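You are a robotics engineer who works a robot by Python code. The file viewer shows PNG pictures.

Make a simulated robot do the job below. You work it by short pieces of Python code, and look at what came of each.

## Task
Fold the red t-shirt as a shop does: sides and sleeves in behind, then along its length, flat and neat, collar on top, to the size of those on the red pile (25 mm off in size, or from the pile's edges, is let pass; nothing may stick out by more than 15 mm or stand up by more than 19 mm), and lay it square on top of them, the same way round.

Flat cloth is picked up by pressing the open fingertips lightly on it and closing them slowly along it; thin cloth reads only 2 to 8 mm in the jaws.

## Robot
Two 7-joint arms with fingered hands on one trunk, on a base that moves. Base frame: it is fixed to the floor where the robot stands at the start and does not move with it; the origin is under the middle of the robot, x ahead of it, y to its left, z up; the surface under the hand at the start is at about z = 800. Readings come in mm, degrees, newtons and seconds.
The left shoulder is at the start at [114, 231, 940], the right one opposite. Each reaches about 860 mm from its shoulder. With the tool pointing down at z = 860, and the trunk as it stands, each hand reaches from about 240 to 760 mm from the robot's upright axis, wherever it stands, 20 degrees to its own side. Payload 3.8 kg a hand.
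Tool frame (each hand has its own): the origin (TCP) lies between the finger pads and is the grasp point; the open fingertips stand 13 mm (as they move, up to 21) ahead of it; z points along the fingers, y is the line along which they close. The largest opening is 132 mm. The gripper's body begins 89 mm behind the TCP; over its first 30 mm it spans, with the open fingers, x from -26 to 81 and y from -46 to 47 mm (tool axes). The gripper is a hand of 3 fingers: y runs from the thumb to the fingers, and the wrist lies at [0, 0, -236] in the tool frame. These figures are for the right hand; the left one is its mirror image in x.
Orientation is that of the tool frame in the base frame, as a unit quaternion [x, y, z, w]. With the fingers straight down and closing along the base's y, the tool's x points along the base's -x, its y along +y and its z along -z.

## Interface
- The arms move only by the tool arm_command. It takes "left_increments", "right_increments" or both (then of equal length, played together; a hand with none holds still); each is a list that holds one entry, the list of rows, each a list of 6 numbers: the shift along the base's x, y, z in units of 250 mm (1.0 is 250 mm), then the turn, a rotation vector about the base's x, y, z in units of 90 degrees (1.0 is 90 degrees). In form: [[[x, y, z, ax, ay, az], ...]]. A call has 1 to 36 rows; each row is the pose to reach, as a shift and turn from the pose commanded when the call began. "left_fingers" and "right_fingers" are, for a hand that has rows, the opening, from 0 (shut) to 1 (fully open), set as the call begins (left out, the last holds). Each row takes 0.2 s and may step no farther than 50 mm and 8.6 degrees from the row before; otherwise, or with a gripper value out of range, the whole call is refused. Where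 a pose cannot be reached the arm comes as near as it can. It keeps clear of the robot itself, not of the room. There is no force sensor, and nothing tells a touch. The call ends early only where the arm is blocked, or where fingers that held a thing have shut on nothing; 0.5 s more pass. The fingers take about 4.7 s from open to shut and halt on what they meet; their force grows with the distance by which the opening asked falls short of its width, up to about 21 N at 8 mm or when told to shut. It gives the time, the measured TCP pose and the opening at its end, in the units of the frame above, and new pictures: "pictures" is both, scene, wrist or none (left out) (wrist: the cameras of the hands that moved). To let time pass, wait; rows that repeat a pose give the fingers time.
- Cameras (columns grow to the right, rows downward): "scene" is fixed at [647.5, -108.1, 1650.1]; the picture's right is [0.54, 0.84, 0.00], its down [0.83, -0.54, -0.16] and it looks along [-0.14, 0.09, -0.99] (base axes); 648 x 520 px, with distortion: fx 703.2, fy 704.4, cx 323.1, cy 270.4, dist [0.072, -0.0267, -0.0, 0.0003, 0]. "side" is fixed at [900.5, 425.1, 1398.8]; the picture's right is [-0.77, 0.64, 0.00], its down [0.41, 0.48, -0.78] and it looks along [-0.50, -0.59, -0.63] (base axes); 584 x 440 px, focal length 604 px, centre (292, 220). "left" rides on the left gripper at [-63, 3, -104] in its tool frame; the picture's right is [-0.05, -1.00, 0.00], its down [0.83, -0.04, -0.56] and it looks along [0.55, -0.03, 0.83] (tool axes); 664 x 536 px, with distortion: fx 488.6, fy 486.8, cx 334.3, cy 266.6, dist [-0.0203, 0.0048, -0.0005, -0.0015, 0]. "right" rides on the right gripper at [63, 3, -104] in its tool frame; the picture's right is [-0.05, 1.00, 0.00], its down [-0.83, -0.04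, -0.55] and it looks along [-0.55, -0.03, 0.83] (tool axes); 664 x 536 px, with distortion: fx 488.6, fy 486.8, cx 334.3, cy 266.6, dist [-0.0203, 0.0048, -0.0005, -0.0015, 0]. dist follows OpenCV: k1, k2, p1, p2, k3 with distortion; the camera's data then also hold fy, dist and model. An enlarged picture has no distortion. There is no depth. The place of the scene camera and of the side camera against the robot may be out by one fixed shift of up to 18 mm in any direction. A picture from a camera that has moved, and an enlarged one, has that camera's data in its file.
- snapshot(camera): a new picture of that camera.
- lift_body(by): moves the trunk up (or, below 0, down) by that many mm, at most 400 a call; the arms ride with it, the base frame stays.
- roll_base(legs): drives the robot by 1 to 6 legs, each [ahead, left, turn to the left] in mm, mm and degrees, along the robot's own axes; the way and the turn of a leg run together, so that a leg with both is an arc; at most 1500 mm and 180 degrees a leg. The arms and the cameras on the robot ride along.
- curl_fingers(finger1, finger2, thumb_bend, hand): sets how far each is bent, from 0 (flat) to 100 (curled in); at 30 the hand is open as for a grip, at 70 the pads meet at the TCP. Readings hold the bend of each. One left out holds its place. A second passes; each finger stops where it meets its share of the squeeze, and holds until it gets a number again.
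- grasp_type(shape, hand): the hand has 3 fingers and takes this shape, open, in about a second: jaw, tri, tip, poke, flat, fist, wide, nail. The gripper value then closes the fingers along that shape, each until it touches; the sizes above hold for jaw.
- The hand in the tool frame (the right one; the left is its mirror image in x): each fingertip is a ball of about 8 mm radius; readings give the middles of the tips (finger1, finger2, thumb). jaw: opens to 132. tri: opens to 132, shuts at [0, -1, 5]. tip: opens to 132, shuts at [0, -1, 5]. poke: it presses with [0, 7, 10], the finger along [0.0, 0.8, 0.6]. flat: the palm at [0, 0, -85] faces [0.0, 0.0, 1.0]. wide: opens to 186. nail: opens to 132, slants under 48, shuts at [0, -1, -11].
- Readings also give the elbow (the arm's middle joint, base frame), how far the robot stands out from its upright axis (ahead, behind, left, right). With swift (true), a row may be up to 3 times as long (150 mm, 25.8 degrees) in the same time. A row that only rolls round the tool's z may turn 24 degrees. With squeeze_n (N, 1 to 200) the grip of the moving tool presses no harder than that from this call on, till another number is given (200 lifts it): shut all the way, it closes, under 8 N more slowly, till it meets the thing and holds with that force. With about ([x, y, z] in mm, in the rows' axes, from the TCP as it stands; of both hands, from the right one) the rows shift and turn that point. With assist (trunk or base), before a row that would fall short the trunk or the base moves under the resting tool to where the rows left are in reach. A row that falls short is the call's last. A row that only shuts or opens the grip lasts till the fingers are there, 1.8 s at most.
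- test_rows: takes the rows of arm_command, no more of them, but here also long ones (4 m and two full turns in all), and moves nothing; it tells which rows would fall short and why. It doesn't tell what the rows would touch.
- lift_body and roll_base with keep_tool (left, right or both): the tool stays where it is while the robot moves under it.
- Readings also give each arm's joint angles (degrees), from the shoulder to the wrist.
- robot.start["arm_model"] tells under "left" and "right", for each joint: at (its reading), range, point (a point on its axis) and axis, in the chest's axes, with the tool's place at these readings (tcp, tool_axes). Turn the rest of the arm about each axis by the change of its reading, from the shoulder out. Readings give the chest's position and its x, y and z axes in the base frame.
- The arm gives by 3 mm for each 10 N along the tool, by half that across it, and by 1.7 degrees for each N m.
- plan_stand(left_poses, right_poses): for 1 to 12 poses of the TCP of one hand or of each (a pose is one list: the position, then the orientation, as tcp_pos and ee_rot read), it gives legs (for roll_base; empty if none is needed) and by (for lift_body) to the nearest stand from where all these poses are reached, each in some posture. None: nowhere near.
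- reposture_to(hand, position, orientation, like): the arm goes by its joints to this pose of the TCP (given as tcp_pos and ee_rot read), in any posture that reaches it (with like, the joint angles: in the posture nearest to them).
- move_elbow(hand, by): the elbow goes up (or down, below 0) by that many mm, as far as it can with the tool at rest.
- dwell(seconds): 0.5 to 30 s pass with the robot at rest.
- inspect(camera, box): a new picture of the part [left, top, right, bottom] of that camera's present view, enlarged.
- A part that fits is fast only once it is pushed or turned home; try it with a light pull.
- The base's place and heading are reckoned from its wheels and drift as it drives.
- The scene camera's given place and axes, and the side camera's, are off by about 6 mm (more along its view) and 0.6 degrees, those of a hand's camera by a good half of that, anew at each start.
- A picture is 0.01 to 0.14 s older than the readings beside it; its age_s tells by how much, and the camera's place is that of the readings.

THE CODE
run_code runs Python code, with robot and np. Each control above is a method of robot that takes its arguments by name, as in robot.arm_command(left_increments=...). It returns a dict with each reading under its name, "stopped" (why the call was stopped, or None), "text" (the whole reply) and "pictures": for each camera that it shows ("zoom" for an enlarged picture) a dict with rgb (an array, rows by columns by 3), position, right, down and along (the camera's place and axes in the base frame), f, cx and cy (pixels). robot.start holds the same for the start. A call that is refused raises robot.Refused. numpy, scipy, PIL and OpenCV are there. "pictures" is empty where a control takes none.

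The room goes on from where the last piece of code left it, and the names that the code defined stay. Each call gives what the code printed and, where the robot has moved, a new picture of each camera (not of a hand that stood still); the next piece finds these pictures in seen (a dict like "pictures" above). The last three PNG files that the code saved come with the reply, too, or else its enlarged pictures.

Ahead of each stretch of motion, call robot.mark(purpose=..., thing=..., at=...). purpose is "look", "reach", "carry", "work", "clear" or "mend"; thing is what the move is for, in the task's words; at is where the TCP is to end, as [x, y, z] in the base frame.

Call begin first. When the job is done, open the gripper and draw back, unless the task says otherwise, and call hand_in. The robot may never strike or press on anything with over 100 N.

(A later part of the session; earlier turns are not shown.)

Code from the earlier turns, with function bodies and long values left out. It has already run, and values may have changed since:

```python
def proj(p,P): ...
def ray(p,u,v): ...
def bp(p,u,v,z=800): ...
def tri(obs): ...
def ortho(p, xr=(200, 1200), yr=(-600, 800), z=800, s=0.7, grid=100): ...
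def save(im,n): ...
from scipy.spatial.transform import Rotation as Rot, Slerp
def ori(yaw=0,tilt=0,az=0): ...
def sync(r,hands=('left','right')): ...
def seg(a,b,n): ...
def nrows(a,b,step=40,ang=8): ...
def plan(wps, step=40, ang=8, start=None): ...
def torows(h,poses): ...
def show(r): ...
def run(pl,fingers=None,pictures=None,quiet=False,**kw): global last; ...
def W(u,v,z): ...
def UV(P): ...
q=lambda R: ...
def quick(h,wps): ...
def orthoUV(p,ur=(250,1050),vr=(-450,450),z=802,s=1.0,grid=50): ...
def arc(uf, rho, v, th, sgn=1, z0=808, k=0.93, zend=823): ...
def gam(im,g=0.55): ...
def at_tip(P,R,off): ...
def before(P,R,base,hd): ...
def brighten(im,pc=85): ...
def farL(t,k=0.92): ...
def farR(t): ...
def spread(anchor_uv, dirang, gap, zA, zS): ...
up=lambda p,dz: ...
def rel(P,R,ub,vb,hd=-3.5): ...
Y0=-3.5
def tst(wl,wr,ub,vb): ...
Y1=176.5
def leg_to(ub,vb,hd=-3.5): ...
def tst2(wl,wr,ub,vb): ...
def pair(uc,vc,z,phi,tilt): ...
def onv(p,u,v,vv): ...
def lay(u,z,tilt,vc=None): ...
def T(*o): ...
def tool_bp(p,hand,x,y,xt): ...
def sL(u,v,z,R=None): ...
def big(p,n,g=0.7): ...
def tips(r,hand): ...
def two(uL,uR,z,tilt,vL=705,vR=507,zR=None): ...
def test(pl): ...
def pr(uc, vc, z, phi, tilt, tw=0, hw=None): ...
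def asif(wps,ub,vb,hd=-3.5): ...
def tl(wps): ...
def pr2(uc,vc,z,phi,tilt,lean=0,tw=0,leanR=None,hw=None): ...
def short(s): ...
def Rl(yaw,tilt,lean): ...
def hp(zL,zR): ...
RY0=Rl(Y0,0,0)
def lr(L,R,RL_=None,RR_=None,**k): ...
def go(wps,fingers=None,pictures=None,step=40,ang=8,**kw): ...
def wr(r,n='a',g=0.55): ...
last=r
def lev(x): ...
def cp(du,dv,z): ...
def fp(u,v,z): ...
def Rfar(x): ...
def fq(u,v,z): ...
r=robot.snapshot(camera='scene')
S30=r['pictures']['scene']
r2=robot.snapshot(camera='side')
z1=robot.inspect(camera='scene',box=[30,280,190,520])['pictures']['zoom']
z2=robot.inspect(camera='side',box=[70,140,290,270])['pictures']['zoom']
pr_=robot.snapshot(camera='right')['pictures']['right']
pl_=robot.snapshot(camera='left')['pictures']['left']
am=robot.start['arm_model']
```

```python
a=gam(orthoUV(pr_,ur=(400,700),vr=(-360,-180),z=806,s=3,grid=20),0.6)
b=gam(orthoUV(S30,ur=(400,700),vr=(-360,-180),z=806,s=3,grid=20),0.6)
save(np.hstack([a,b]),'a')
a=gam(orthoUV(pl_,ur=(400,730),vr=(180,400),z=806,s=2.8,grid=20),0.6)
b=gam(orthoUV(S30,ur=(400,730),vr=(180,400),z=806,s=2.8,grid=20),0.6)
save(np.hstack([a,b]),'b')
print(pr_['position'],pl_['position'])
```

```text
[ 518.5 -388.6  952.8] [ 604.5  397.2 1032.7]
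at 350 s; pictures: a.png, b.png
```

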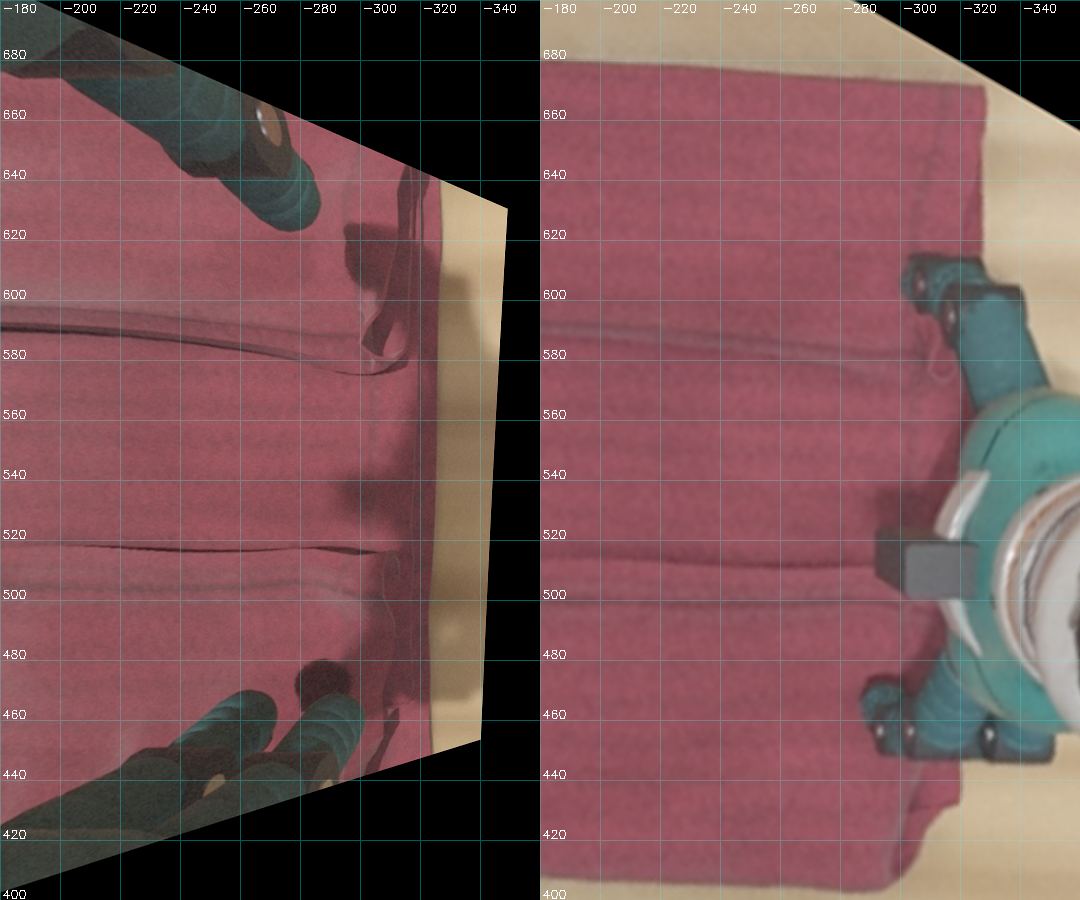

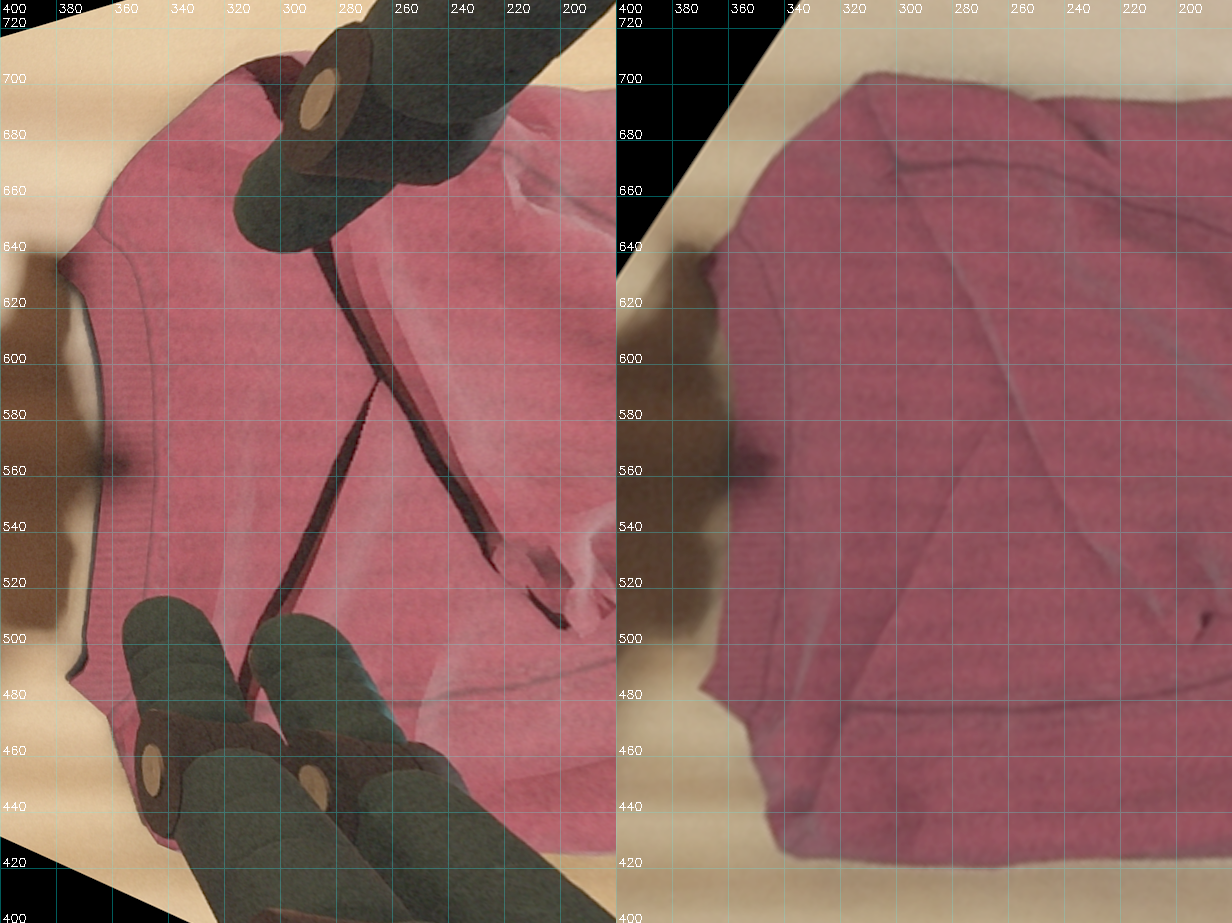

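```python
def T_(name,wps,**k):
    print(name,end=': '); test(plan(wps,**k))
RZ=lambda d: Rot.from_euler('z',d,degrees=True)
w1=[lr((682,277,850),(461,-299,850))]
T_('stroke',w1+[lr((682,277,817),(461,-299,850)),lr((683,298,817),(461,-299,850)),lr((683,298,860),(461,-299,850)),lr((626,-105,860),(461,-299,850))])
for ub,vb in [(90,-240),(90,-215)]:
    T_('pinch %d'%vb,asif([lr((626,-302,870),(461,-299,870)),lr((626,-302,816),(461,-299,816)),lr((631,-160,1000),(466,-157,1000))],ub,vb))
    T_('pinch lean %d'%vb,asif([lr((626,-302,870),(461,-299,870)),lr((626,-302,816),(461,-299,816)),lr((631,-160,1010),(466,-157,1010),Rl(Y0,0,12),Rl(Y1,0,12))],ub,vb))
for ub,vb in [(100,100),(100,140)]:
    T_('lay %d'%vb,asif([lr((644,180,1000),(479,185,1000)),lr((650,327,834),(485,335,834)),lr((652,385,826),(487,393,826))],ub,vb))
```

```text
stroke: 27 every row is in reach
pinch -240: 21 every row is in reach
pinch lean -240: 22 every row is in reach
pinch -215: 21 every row is in reach
pinch lean -215: 22 every row is in reach
lay 100: 20 right hand would fall short: row 20 (row 20: joint 2 at its end (1 is at the shoulder); short by 5.0 mm and 0.0 degrees; the last pose is in reach with the trunk moved by -50.0 mm; with assist the robot looks for a place from which the rows are in reach)
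left fingertips at the last pose, as now bent (base frame): [[669.0, 234.0, 821.0], [645.0, 235.0, 821.0], [652.0, 158.0, 822.0]]
right fingertips at the last pose, as now bent (base frame): [[498.0, 148.0, 821.0], [474.0, 150.0, 821.0], [495.0, 283.0, 822.0]]
lay 140: 20 every row is in reach
at 350 s; pictures: scene, side
```

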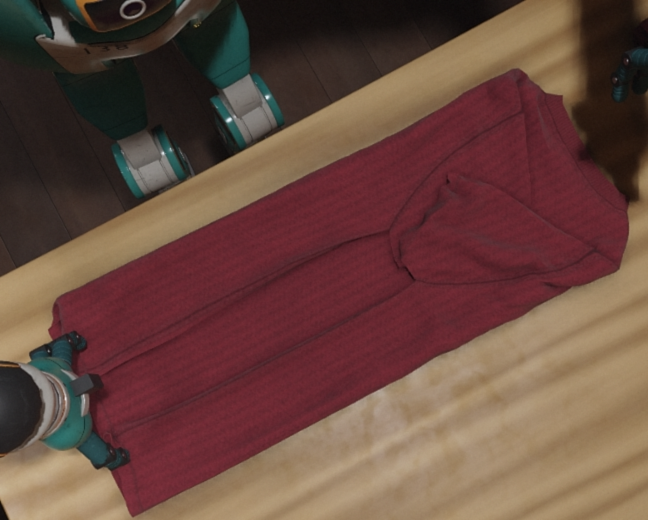

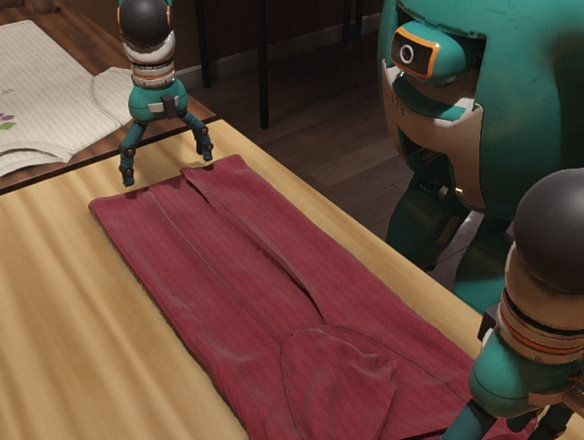

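```python
robot.mark(purpose='mend',thing='red t-shirt',at=[float(x) for x in W(683,297,817.5)])
Rp=(461,-299,850)
r=go([lr((682,277,845),Rp),lr((682,277,824),Rp,n=2),lr((682,277,817.5),Rp,n=2)],fingers={'left':0.243,'right':0.243})
print(UV(r['left_tcp_pos']))
r=go([{'left':(W(683,297,817.5),RY0),'n':4},{'left':(W(683,297,850),RY0),'n':2}],pictures='both')
save(gam(orthoUV(r['pictures']['scene'],ur=(400,730),vr=(100,400),z=806,s=2.5,grid=20),0.6),'a')
```

```text
t 354.1 stopped None
left [697.2, 233.9, 819.0] cmd [697.6 234.8 817.5] dR 0.1 gap 32.9 q [100.5, 61.8, -98.2, 69.7, -75.2, 67.9, -64.0] elb [441.8, 346.1, 1160.9]
right [441.5, -327.4, 850.2] cmd [ 441.9 -326.6  850. ] dR 0.3 gap 31.1 q [122.4, 80.2, -121.3, 130.5, -91.3, 56.3, -20.3] elb [314.0, -541.9, 1252.1]
base [85.1, -50.8, -3.8] chest [105.6, -54.4, 1136.1]
[681.6 276.  819. ]
t 355.7 stopped None
left [699.2, 253.8, 850.4] cmd [699.9 254.7 850. ] dR 0.2 gap 31.1 q [102.3, 65.0, -96.9, 69.8, -74.5, 71.3, -66.5] elb [433.9, 357.8, 1175.0]
right [441.7, -327.3, 850.4] cmd [ 441.9 -326.6  850. ] dR 0.2 gap 31.1 q [122.5, 80.2, -121.3, 130.5, -91.3, 56.3, -20.3] elb [314.0, -541.9, 1252.1]
base [85.1, -50.8, -3.8] chest [105.8, -54.4, 1136.1]
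at 356 s; pictures: scene, right, left, side, a.png
```

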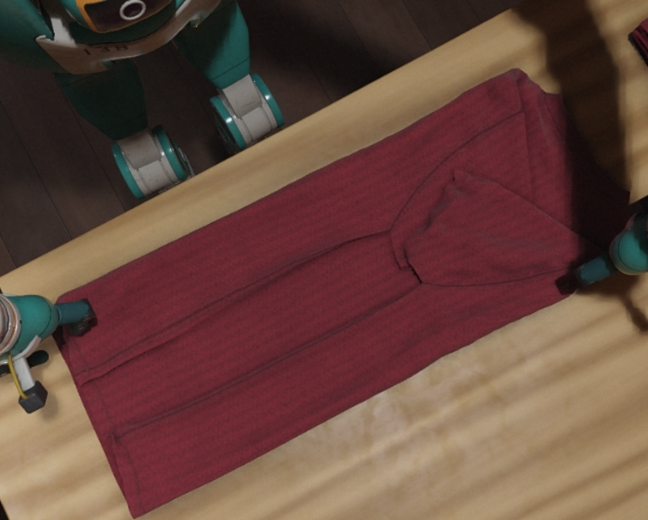

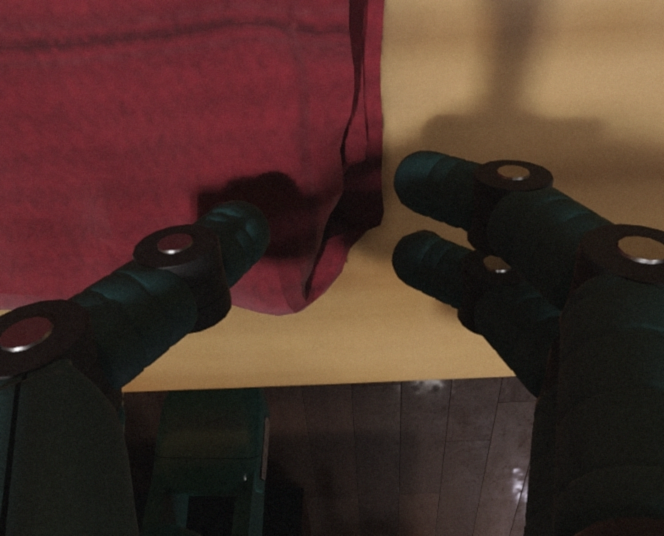

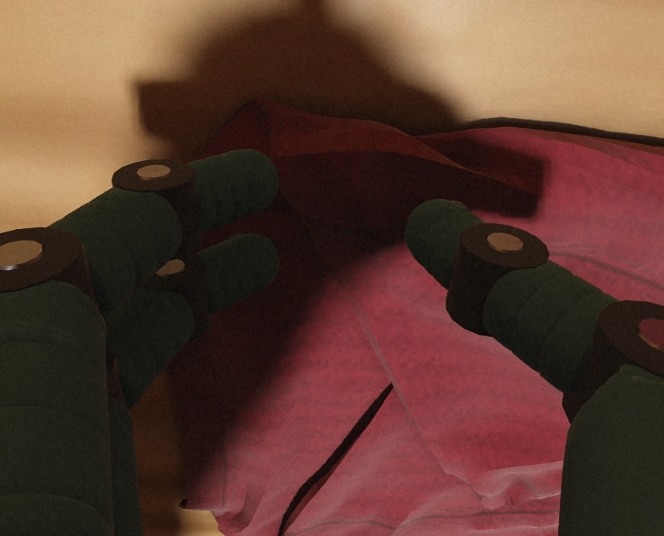

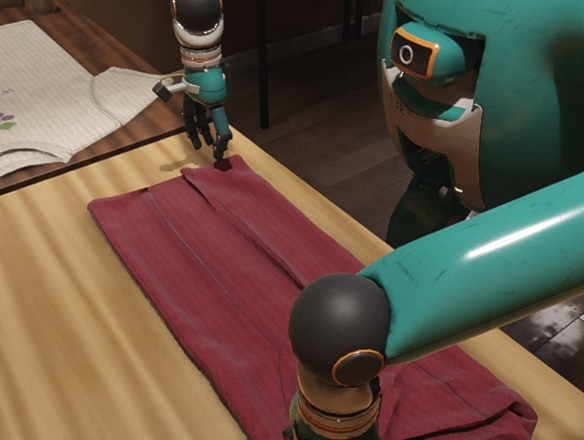

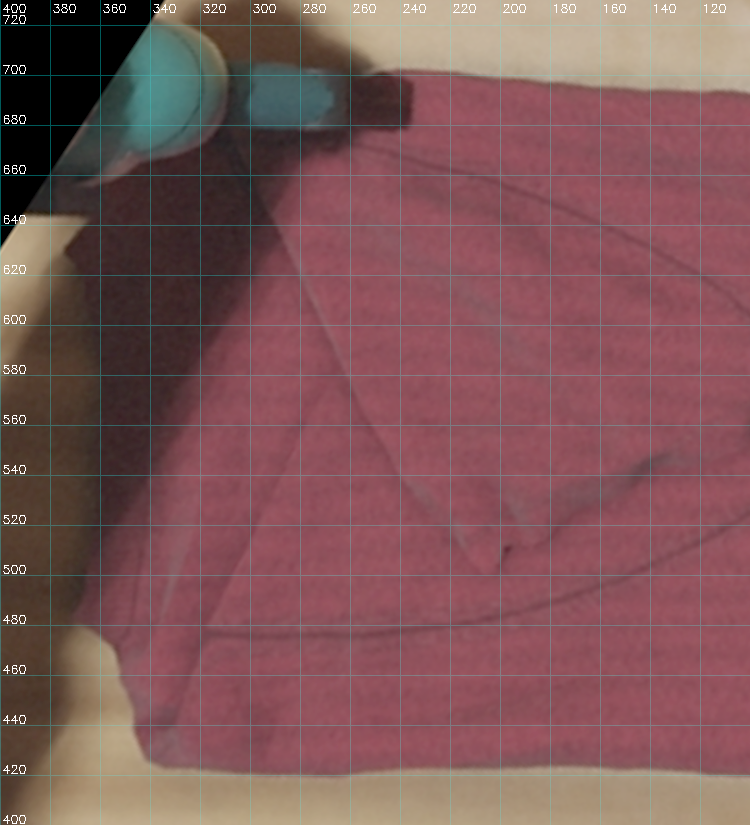

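```python
robot.mark(purpose='reach',thing='red t-shirt',at=[float(x) for x in W(626,-302,817)])
r=go([{'left':(W(660,150,875),RY0)},{'left':(W(624,-130,855),RY0)}],step=48)
r=robot.roll_base(legs=[leg_to(90,-215)],keep_tool='right'); last=r; sync(r); show(r)
print(UV(r['left_tcp_pos']),UV(r['right_tcp_pos']))
pl_=robot.snapshot(camera='left')['pictures']['left']; pr_=robot.snapshot(camera='right')['pictures']['right']; S31=robot.snapshot(camera='scene')['pictures']['scene']
a=gam(orthoUV(pl_,ur=(390,700),vr=(-360,-230),z=805,s=3,grid=20),0.6)
b=gam(orthoUV(pr_,ur=(390,700),vr=(-360,-230),z=805,s=3,grid=20),0.6)
c=gam(orthoUV(S31,ur=(390,700),vr=(-360,-230),z=805,s=3,grid=20),0.6)
save(np.hstack([a,b,c]),'a')
save(gam(orthoUV(S31,ur=(330,760),vr=(-400,420),z=806,s=1.6),0.7),'b')
```

```text
t 358.2 stopped None
left [613.5, -168.5, 855.5] cmd [ 614.9 -167.9  855. ] dR 0.2 gap 31.8 q [114.2, 16.4, -94.2, 58.8, -75.2, 75.0, -26.3] elb [477.2, 87.0, 1162.1]
right [441.7, -327.3, 850.4] cmd [ 441.9 -326.6  850. ] dR 0.2 gap 31.1 q [122.6, 80.3, -121.3, 130.6, -91.2, 56.5, -20.3] elb [314.0, -541.9, 1250.9]
base [85.1, -50.9, -3.8] chest [106.1, -54.5, 1135.6]
t 362.0 stopped None
left [607.0, -332.5, 855.3] cmd [ 607.  -332.5  855.3] dR 0.0 gap 31.8 q [113.9, 16.3, -94.2, 58.6, -75.2, 74.7, -26.5] elb [467.2, -77.1, 1162.9]
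right [441.9, -324.7, 850.0] cmd [ 441.9 -324.7  850. ] dR 0.0 gap 31.1 q [123.6, 49.7, -111.6, 123.9, -87.4, 55.7, 4.8] elb [415.9, -571.8, 1253.1]
base [81.6, -217.2, -3.0] chest [98.0, -221.9, 1136.7]
[ 626.2 -294.8  855.3] [ 460.9 -297.1  850. ]
at 362 s; pictures: scene, left, side, a.png, b.png
```

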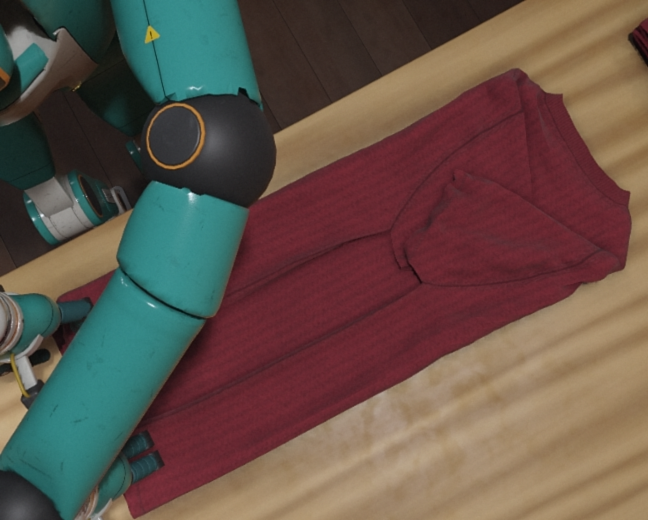

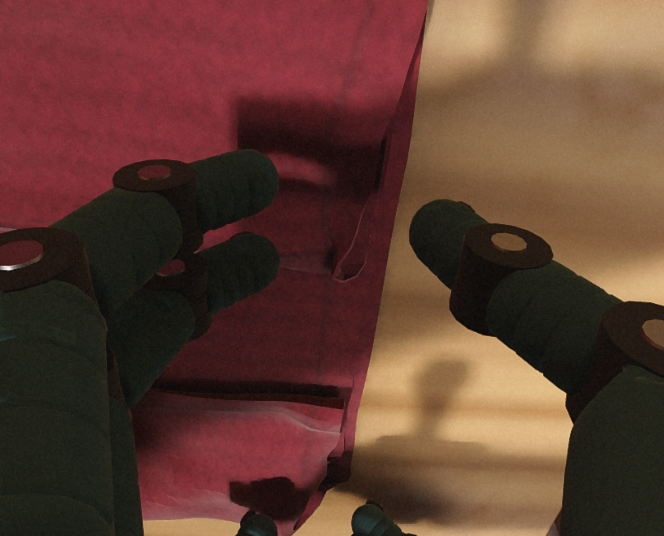

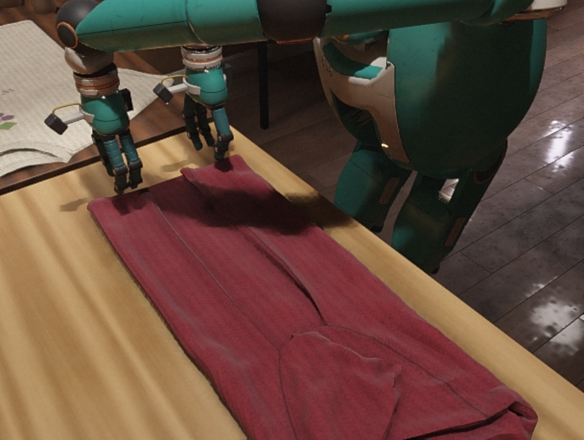

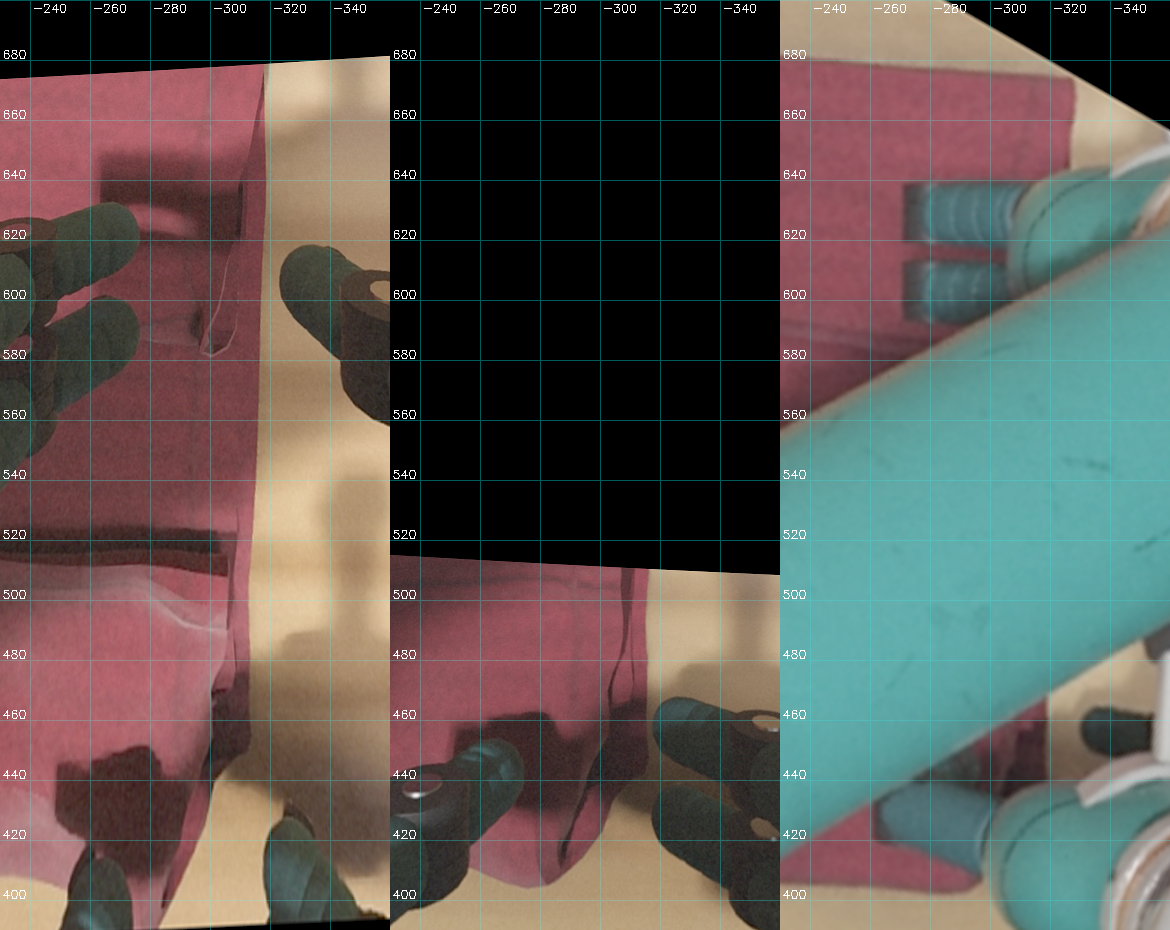

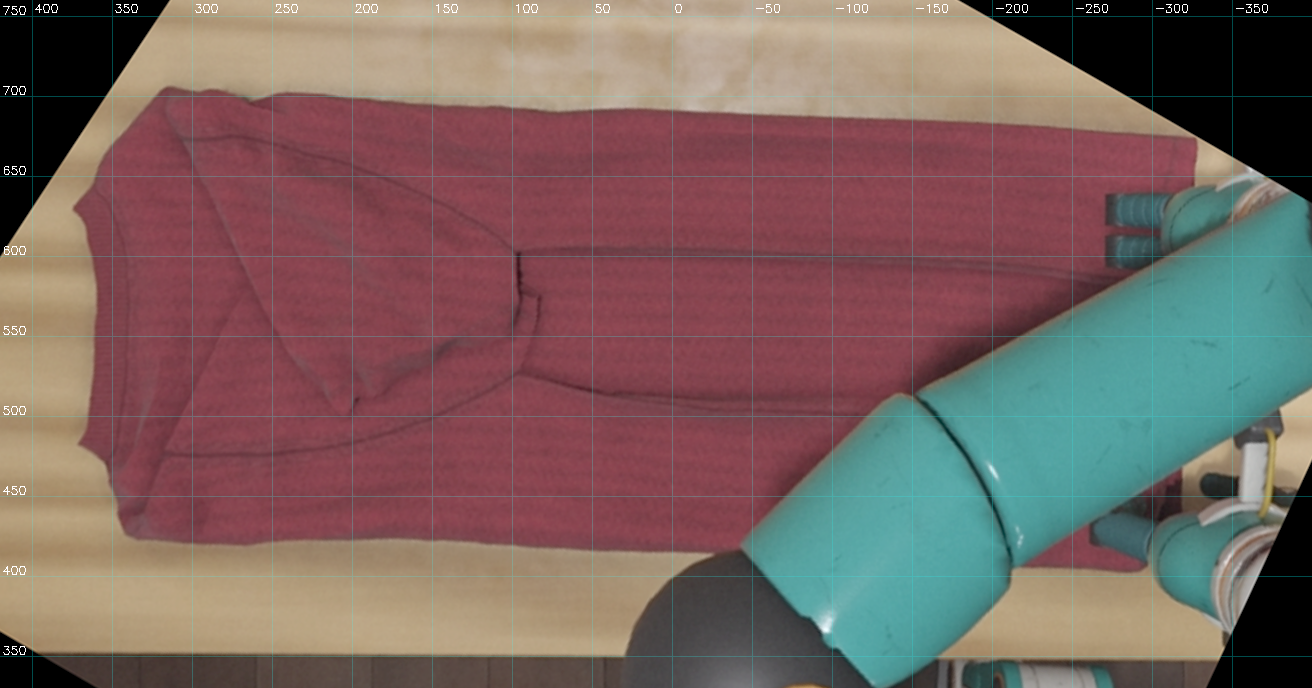

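```python
L=(630,-294); R=(463,-290)
r=go([lr((*L,826),(*R,826),n=2),lr((*L,816.3),(*R,816.3),n=2)])
print(UV(r['left_tcp_pos']),UV(r['right_tcp_pos']))
r=go([lr((*L,816.3),(*R,816.3),n=6)],fingers={'left':0,'right':0})
print(r['left_fingertips'],r['right_fingertips'])
robot.mark(purpose='work',thing='red t-shirt',at=[float(x) for x in W(652,335,834)])
r=go([lr((L[0]+1,L[1]+3,830),(R[0],R[1]+3,830),n=2),lr((L[0]+2,L[1]+35,885),(R[0]+1,R[1]+35,885),n=3)],pictures='both')
print(r['left_fingertips'],r['right_fingertips'])
wr(r)
z2=robot.inspect(camera='side',box=[60,110,290,280])['pictures']['zoom']
save(gam(z2['rgb'],0.7),'b')
```

```text
t 363.2 stopped None
left [610.6, -330.8, 817.7] cmd [ 610.9 -331.9  816.3] dR 0.3 gap 31.8 q [110.3, 13.8, -95.5, 54.9, -76.9, 72.3, -28.1] elb [465.0, -83.9, 1138.0]
right [444.1, -316.4, 817.9] cmd [ 444.4 -317.7  816.3] dR 0.5 gap 31.4 q [119.7, 46.0, -112.6, 121.1, -91.9, 54.0, 7.1] elb [427.9, -559.1, 1229.9]
base [81.5, -217.1, -3.0] chest [97.1, -221.2, 1136.9]
[ 629.7 -292.9  817.7] [ 462.6 -288.7  817.9]
t 366.4 stopped None
left [611.2, -330.1, 818.5] cmd [ 610.9 -331.9  816.3] dR 0.3 gap 0.0 q [110.5, 13.8, -95.6, 54.9, -77.0, 72.5, -28.4] elb [465.1, -84.0, 1139.1]
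right [443.8, -316.8, 817.8] cmd [ 444.4 -317.7  816.3] dR 0.5 gap 0.0 q [119.7, 46.2, -112.7, 121.2, -92.0, 53.9, 7.2] elb [428.1, -559.1, 1229.2]
base [81.5, -217.1, -3.0] chest [97.1, -221.0, 1136.8]
[[-12.2, 9.8, 5.8], [12.1, 7.5, 6.3], [1.0, -6.3, 5.1]] [[11.6, 2.7, 5.2], [-11.6, 1.3, 5.3], [0.6, -12.1, 2.9]]
t 367.9 stopped None
left [615.0, -296.8, 885.4] cmd [ 615.  -297.1  885. ] dR 0.1 gap 0.0 q [115.5, 23.6, -93.2, 65.5, -74.8, 76.4, -27.0] elb [473.0, -41.0, 1183.9]
right [446.8, -282.1, 885.1] cmd [ 447.6 -282.9  885. ] dR 0.2 gap 0.0 q [126.9, 45.1, -106.3, 119.8, -80.1, 59.4, 4.6] elb [420.1, -542.0, 1268.1]
base [81.5, -217.1, -3.0] chest [97.6, -221.2, 1136.8]
[[-12.7, 9.0, 6.5], [11.9, 6.0, 6.5], [-0.6, -6.4, 3.5]] [[11.6, 2.7, 5.2], [-11.6, 1.3, 5.3], [0.1, -10.6, 2.7]]
at 368 s; pictures: scene, right, left, side, a.png, b.png
```

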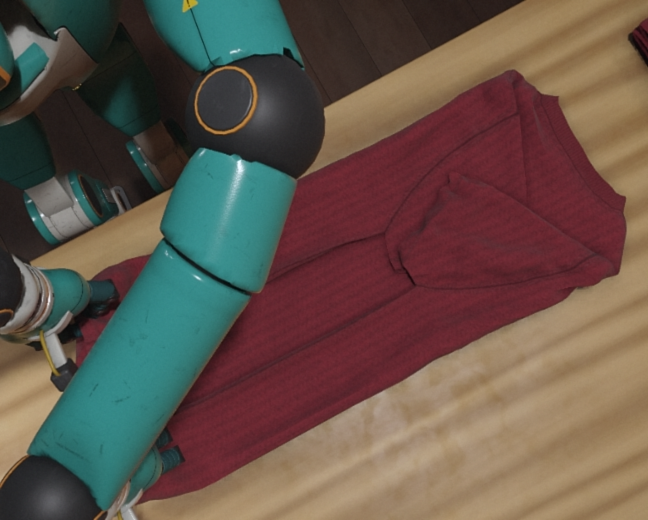

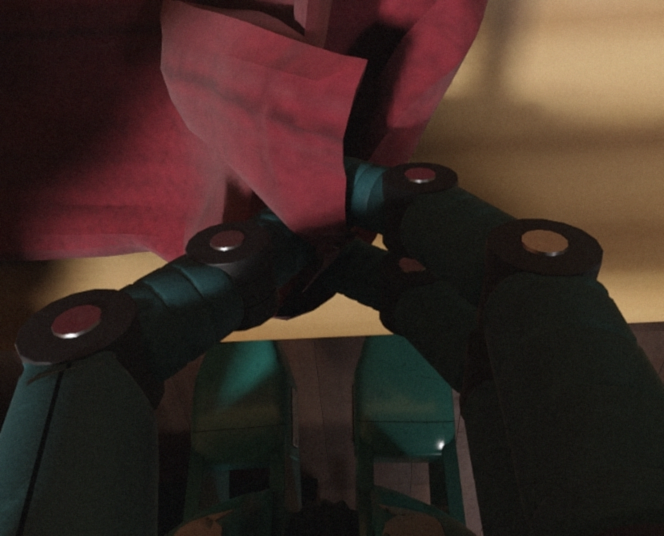

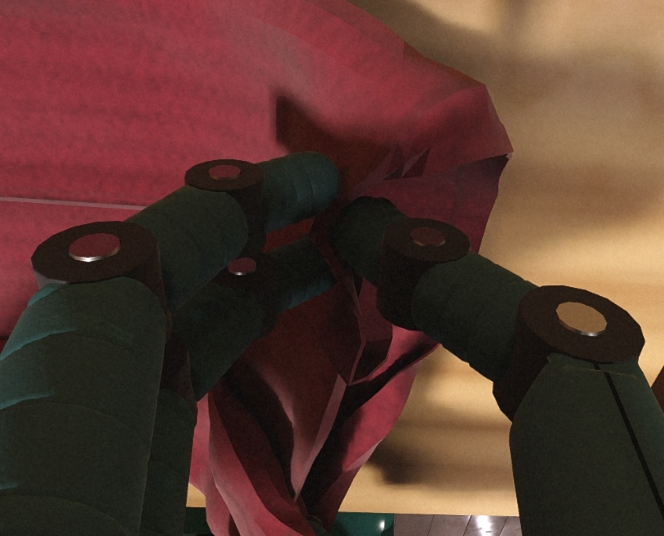

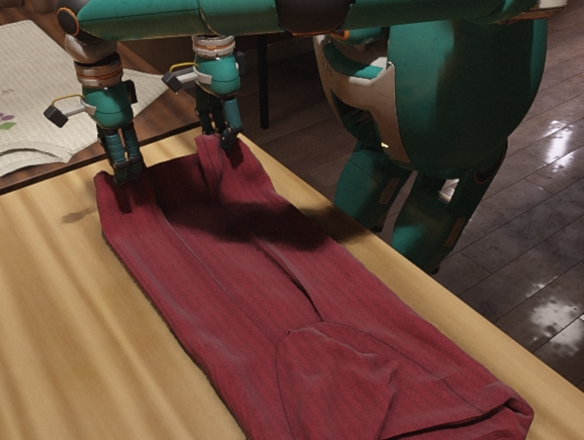

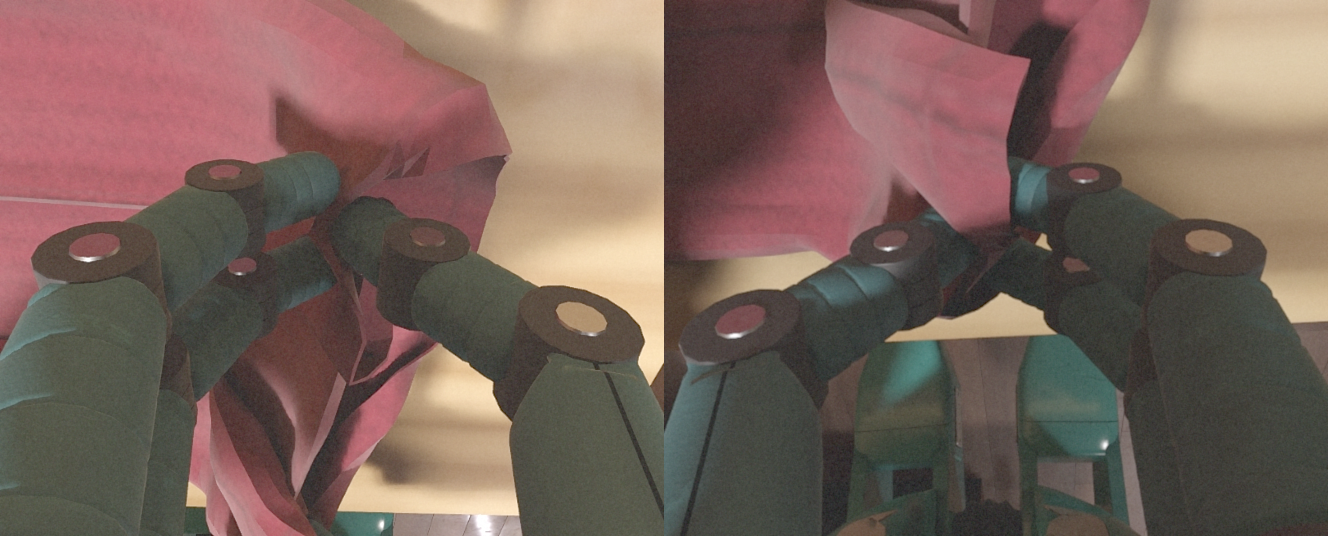

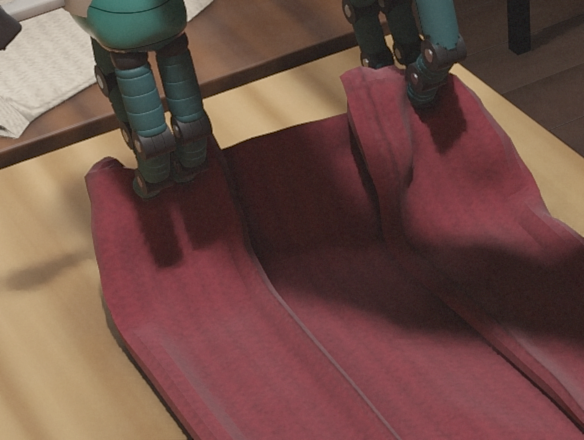

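```python
r=go([lr((634,-215,940),(466,-211,940)),lr((636,-165,995),(468,-161,995))],step=25,pictures='both')
print(r['left_fingertips'],r['right_fingertips'])
wr(r)
z2=robot.inspect(camera='side',box=[80,60,360,290])['pictures']['zoom']
save(gam(z2['rgb'],0.7),'b')
save(gam(orthoUV(r['pictures']['scene'],ur=(330,760),vr=(-400,420),z=806,s=1.6),0.7),'c')
```

```text
t 370.2 stopped None
left [624.7, -202.5, 995.4] cmd [ 624.7 -203.5  995. ] dR 0.2 gap 0.0 q [122.1, 42.0, -89.2, 77.5, -70.5, 85.3, -31.1] elb [463.0, 49.1, 1247.0]
right [456.7, -189.0, 995.7] cmd [ 457.3 -189.3  995. ] dR 0.3 gap 0.0 q [136.6, 35.4, -94.8, 104.0, -62.6, 71.5, 0.0] elb [412.0, -472.9, 1312.9]
base [81.6, -217.1, -3.0] chest [98.2, -221.5, 1136.2]
[[-12.7, 9.0, 6.5], [11.9, 6.0, 6.5], [-0.6, -6.4, 3.5]] [[11.6, 2.7, 5.2], [-11.6, 1.3, 5.3], [0.1, -10.6, 2.7]]
at 371 s; pictures: scene, right, left, side, a.png, b.png, c.png
```

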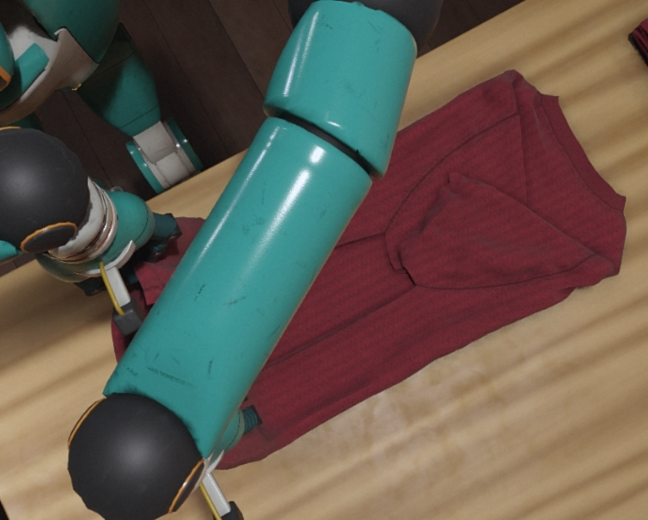

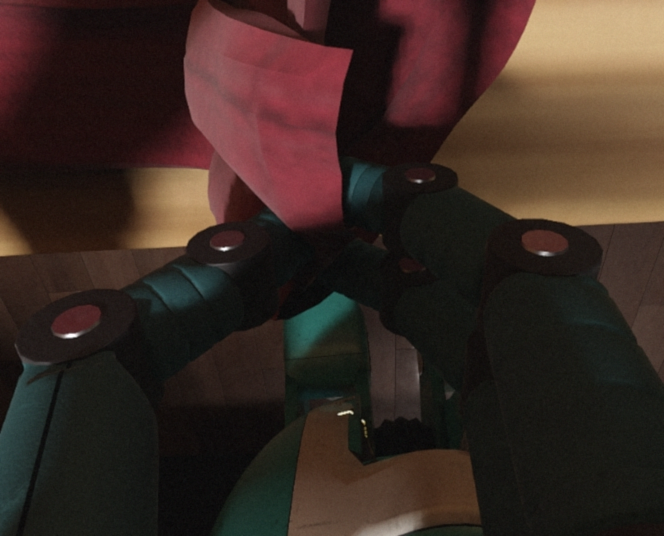

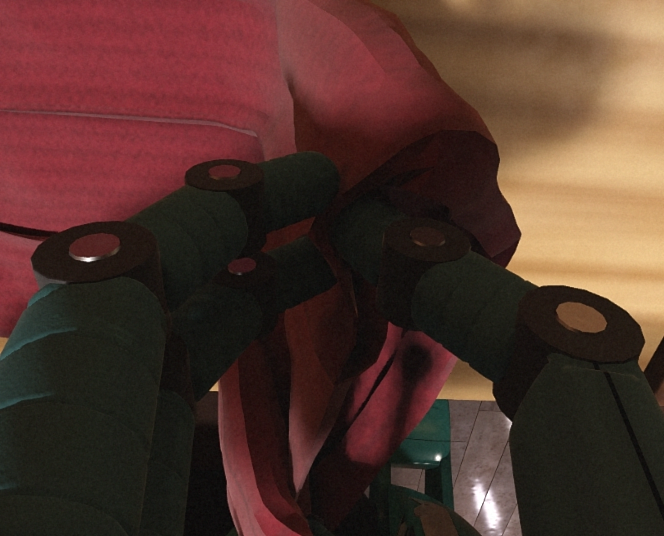

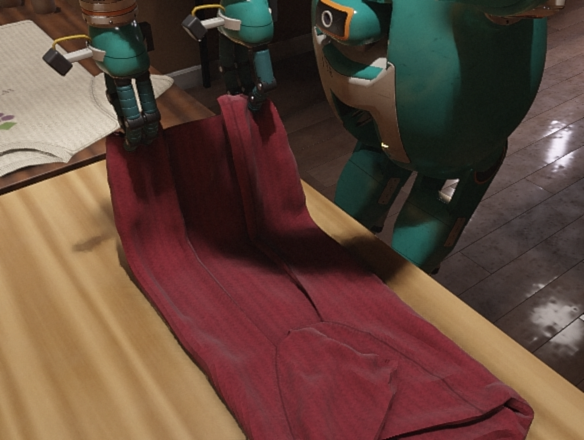

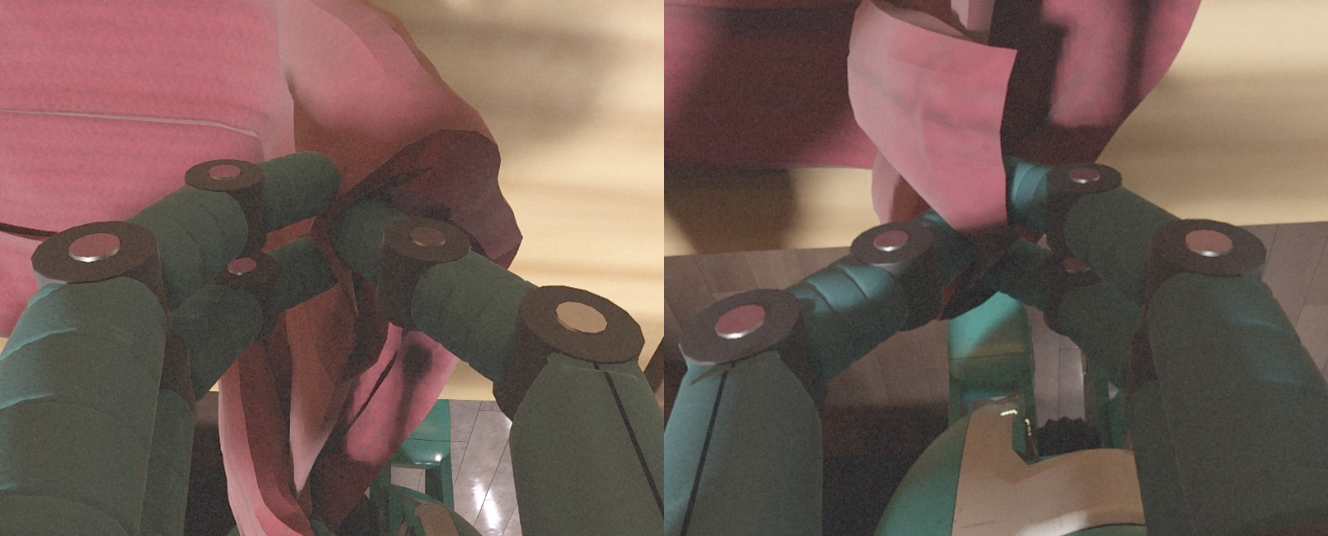

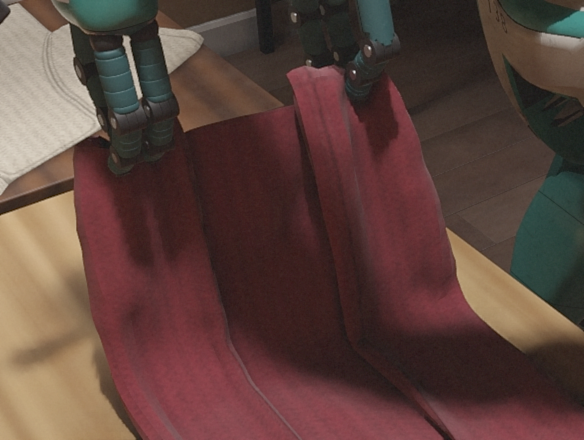

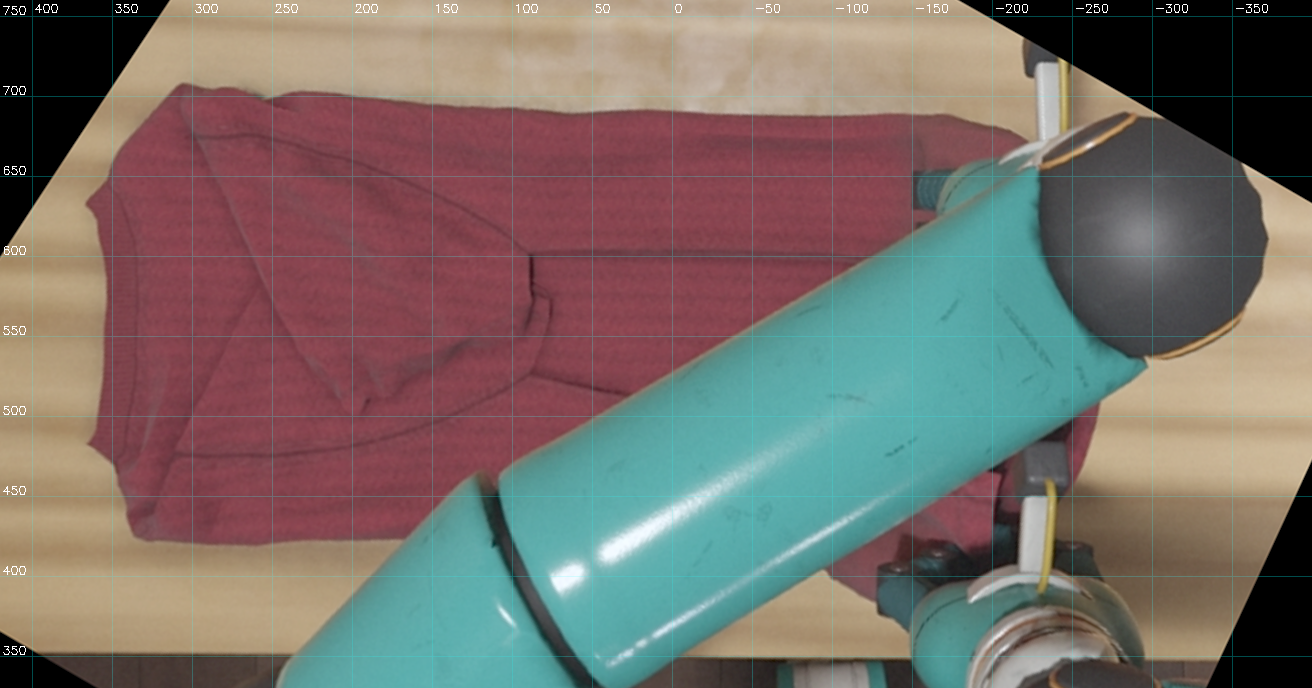

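```python
r=robot.roll_base(legs=[leg_to(103,128,-3.0)]); last=r; sync(r); show(r)
print(UV(r['left_tcp_pos']),UV(r['right_tcp_pos']),r['left_fingertips'],r['right_fingertips'])
save(gam(orthoUV(r['pictures']['scene'],ur=(330,760),vr=(-200,420),z=806,s=1.8),0.7),'c')
```

```text
t 374.4 stopped None
left [652.6, 125.8, 995.3] cmd [652.6 125.8 995.3] dR 0.0 gap 0.0 q [122.0, 41.9, -89.2, 77.4, -70.5, 85.2, -31.1] elb [492.0, 376.9, 1246.8]
right [484.7, 140.6, 995.3] cmd [484.7 140.6 995.3] dR 0.0 gap 0.0 q [136.6, 35.4, -94.9, 104.0, -62.6, 71.5, 0.0] elb [439.2, -143.8, 1312.8]
base [107.4, 110.8, -3.4] chest [125.8, 108.9, 1136.0]
[643.7 165.4 995.3] [475.2 169.9 995.3] [[-12.7, 9.0, 6.5], [11.9, 6.0, 6.5], [-0.6, -6.4, 3.5]] [[11.6, 2.7, 5.2], [-11.6, 1.3, 5.3], [0.1, -10.6, 2.7]]
at 375 s; pictures: scene, right, left, side, c.png
```

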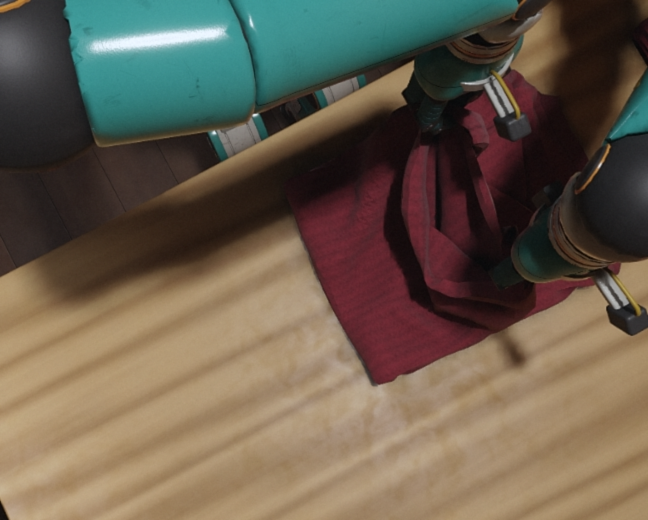

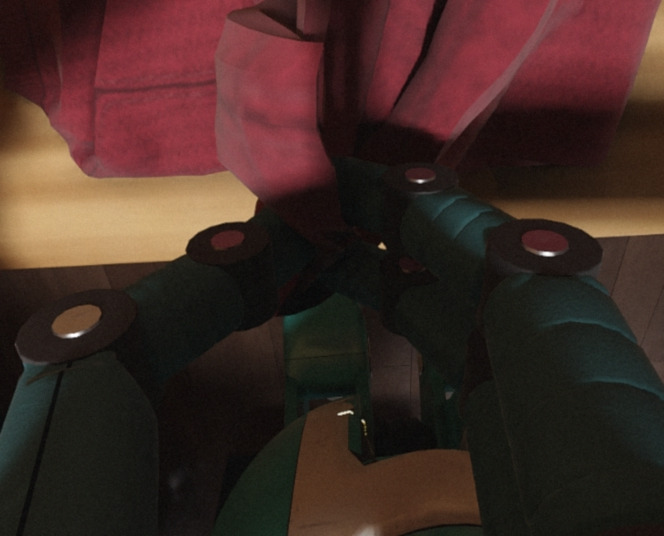

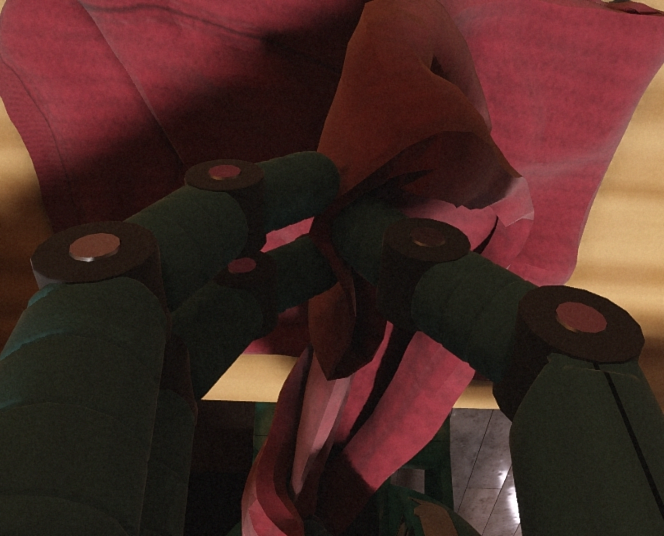

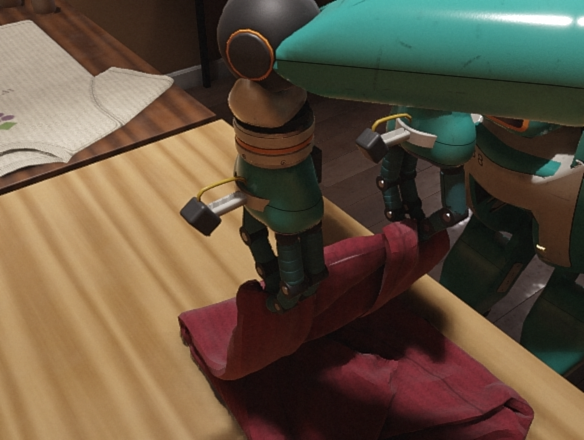

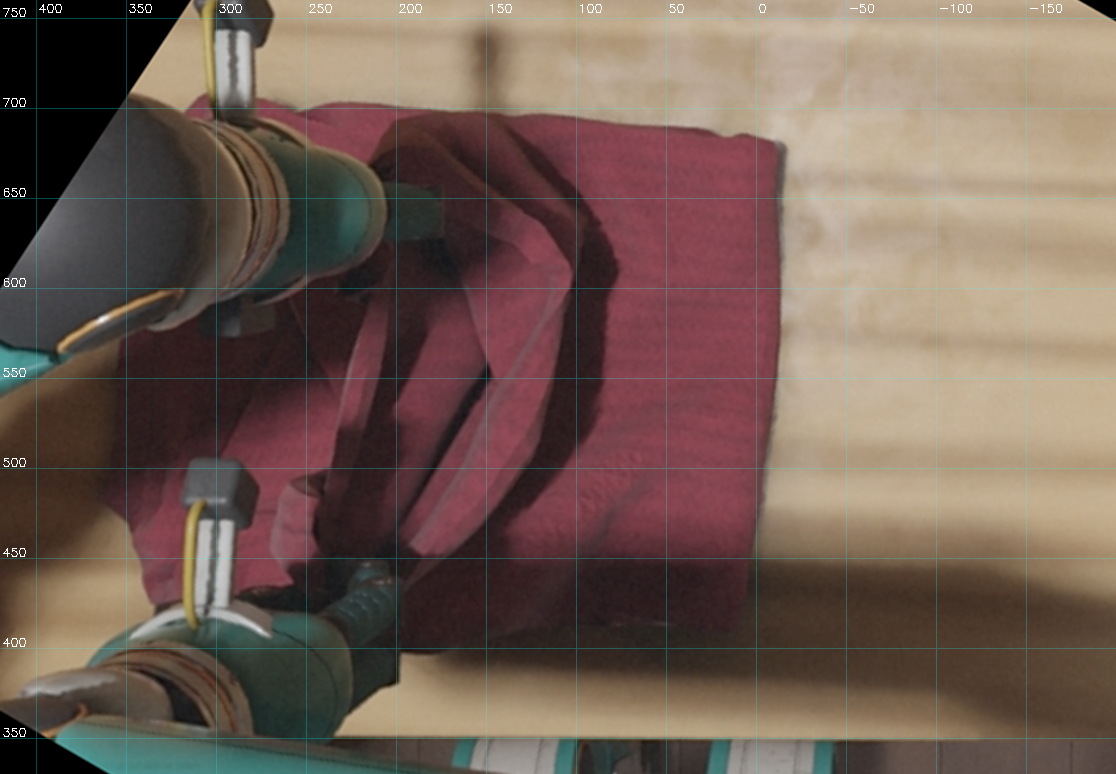

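```python
r=go([lr((650,250,925),(481,256,925)),lr((654,305,865),(485,312,865))],step=22,pictures='both')
print(r['left_fingertips'],r['right_fingertips'])
wr(r)
save(gam(orthoUV(r['pictures']['scene'],ur=(330,760),vr=(-100,420),z=812,s=2),0.7),'c')
```

```text
t 377.9 stopped None
left [671.6, 264.1, 864.9] cmd [671.4 264.5 865. ] dR 0.3 gap 0.0 q [106.8, 56.5, -93.6, 85.9, -80.4, 73.0, -40.0] elb [477.0, 475.0, 1184.0]
right [502.9, 281.0, 864.8] cmd [503.1 281.8 865. ] dR 0.4 gap 0.0 q [126.0, 4.1, -98.6, 71.8, -68.7, 67.6, -1.7] elb [447.9, 6.0, 1205.0]
base [107.4, 110.5, -3.4] chest [125.9, 108.6, 1136.4]
[[-12.7, 9.0, 6.5], [11.9, 6.0, 6.5], [-0.6, -6.4, 3.5]] [[11.6, 2.7, 5.2], [-11.6, 1.3, 5.3], [0.1, -10.6, 2.7]]
at 378 s; pictures: scene, right, left, side, a.png, c.png
```

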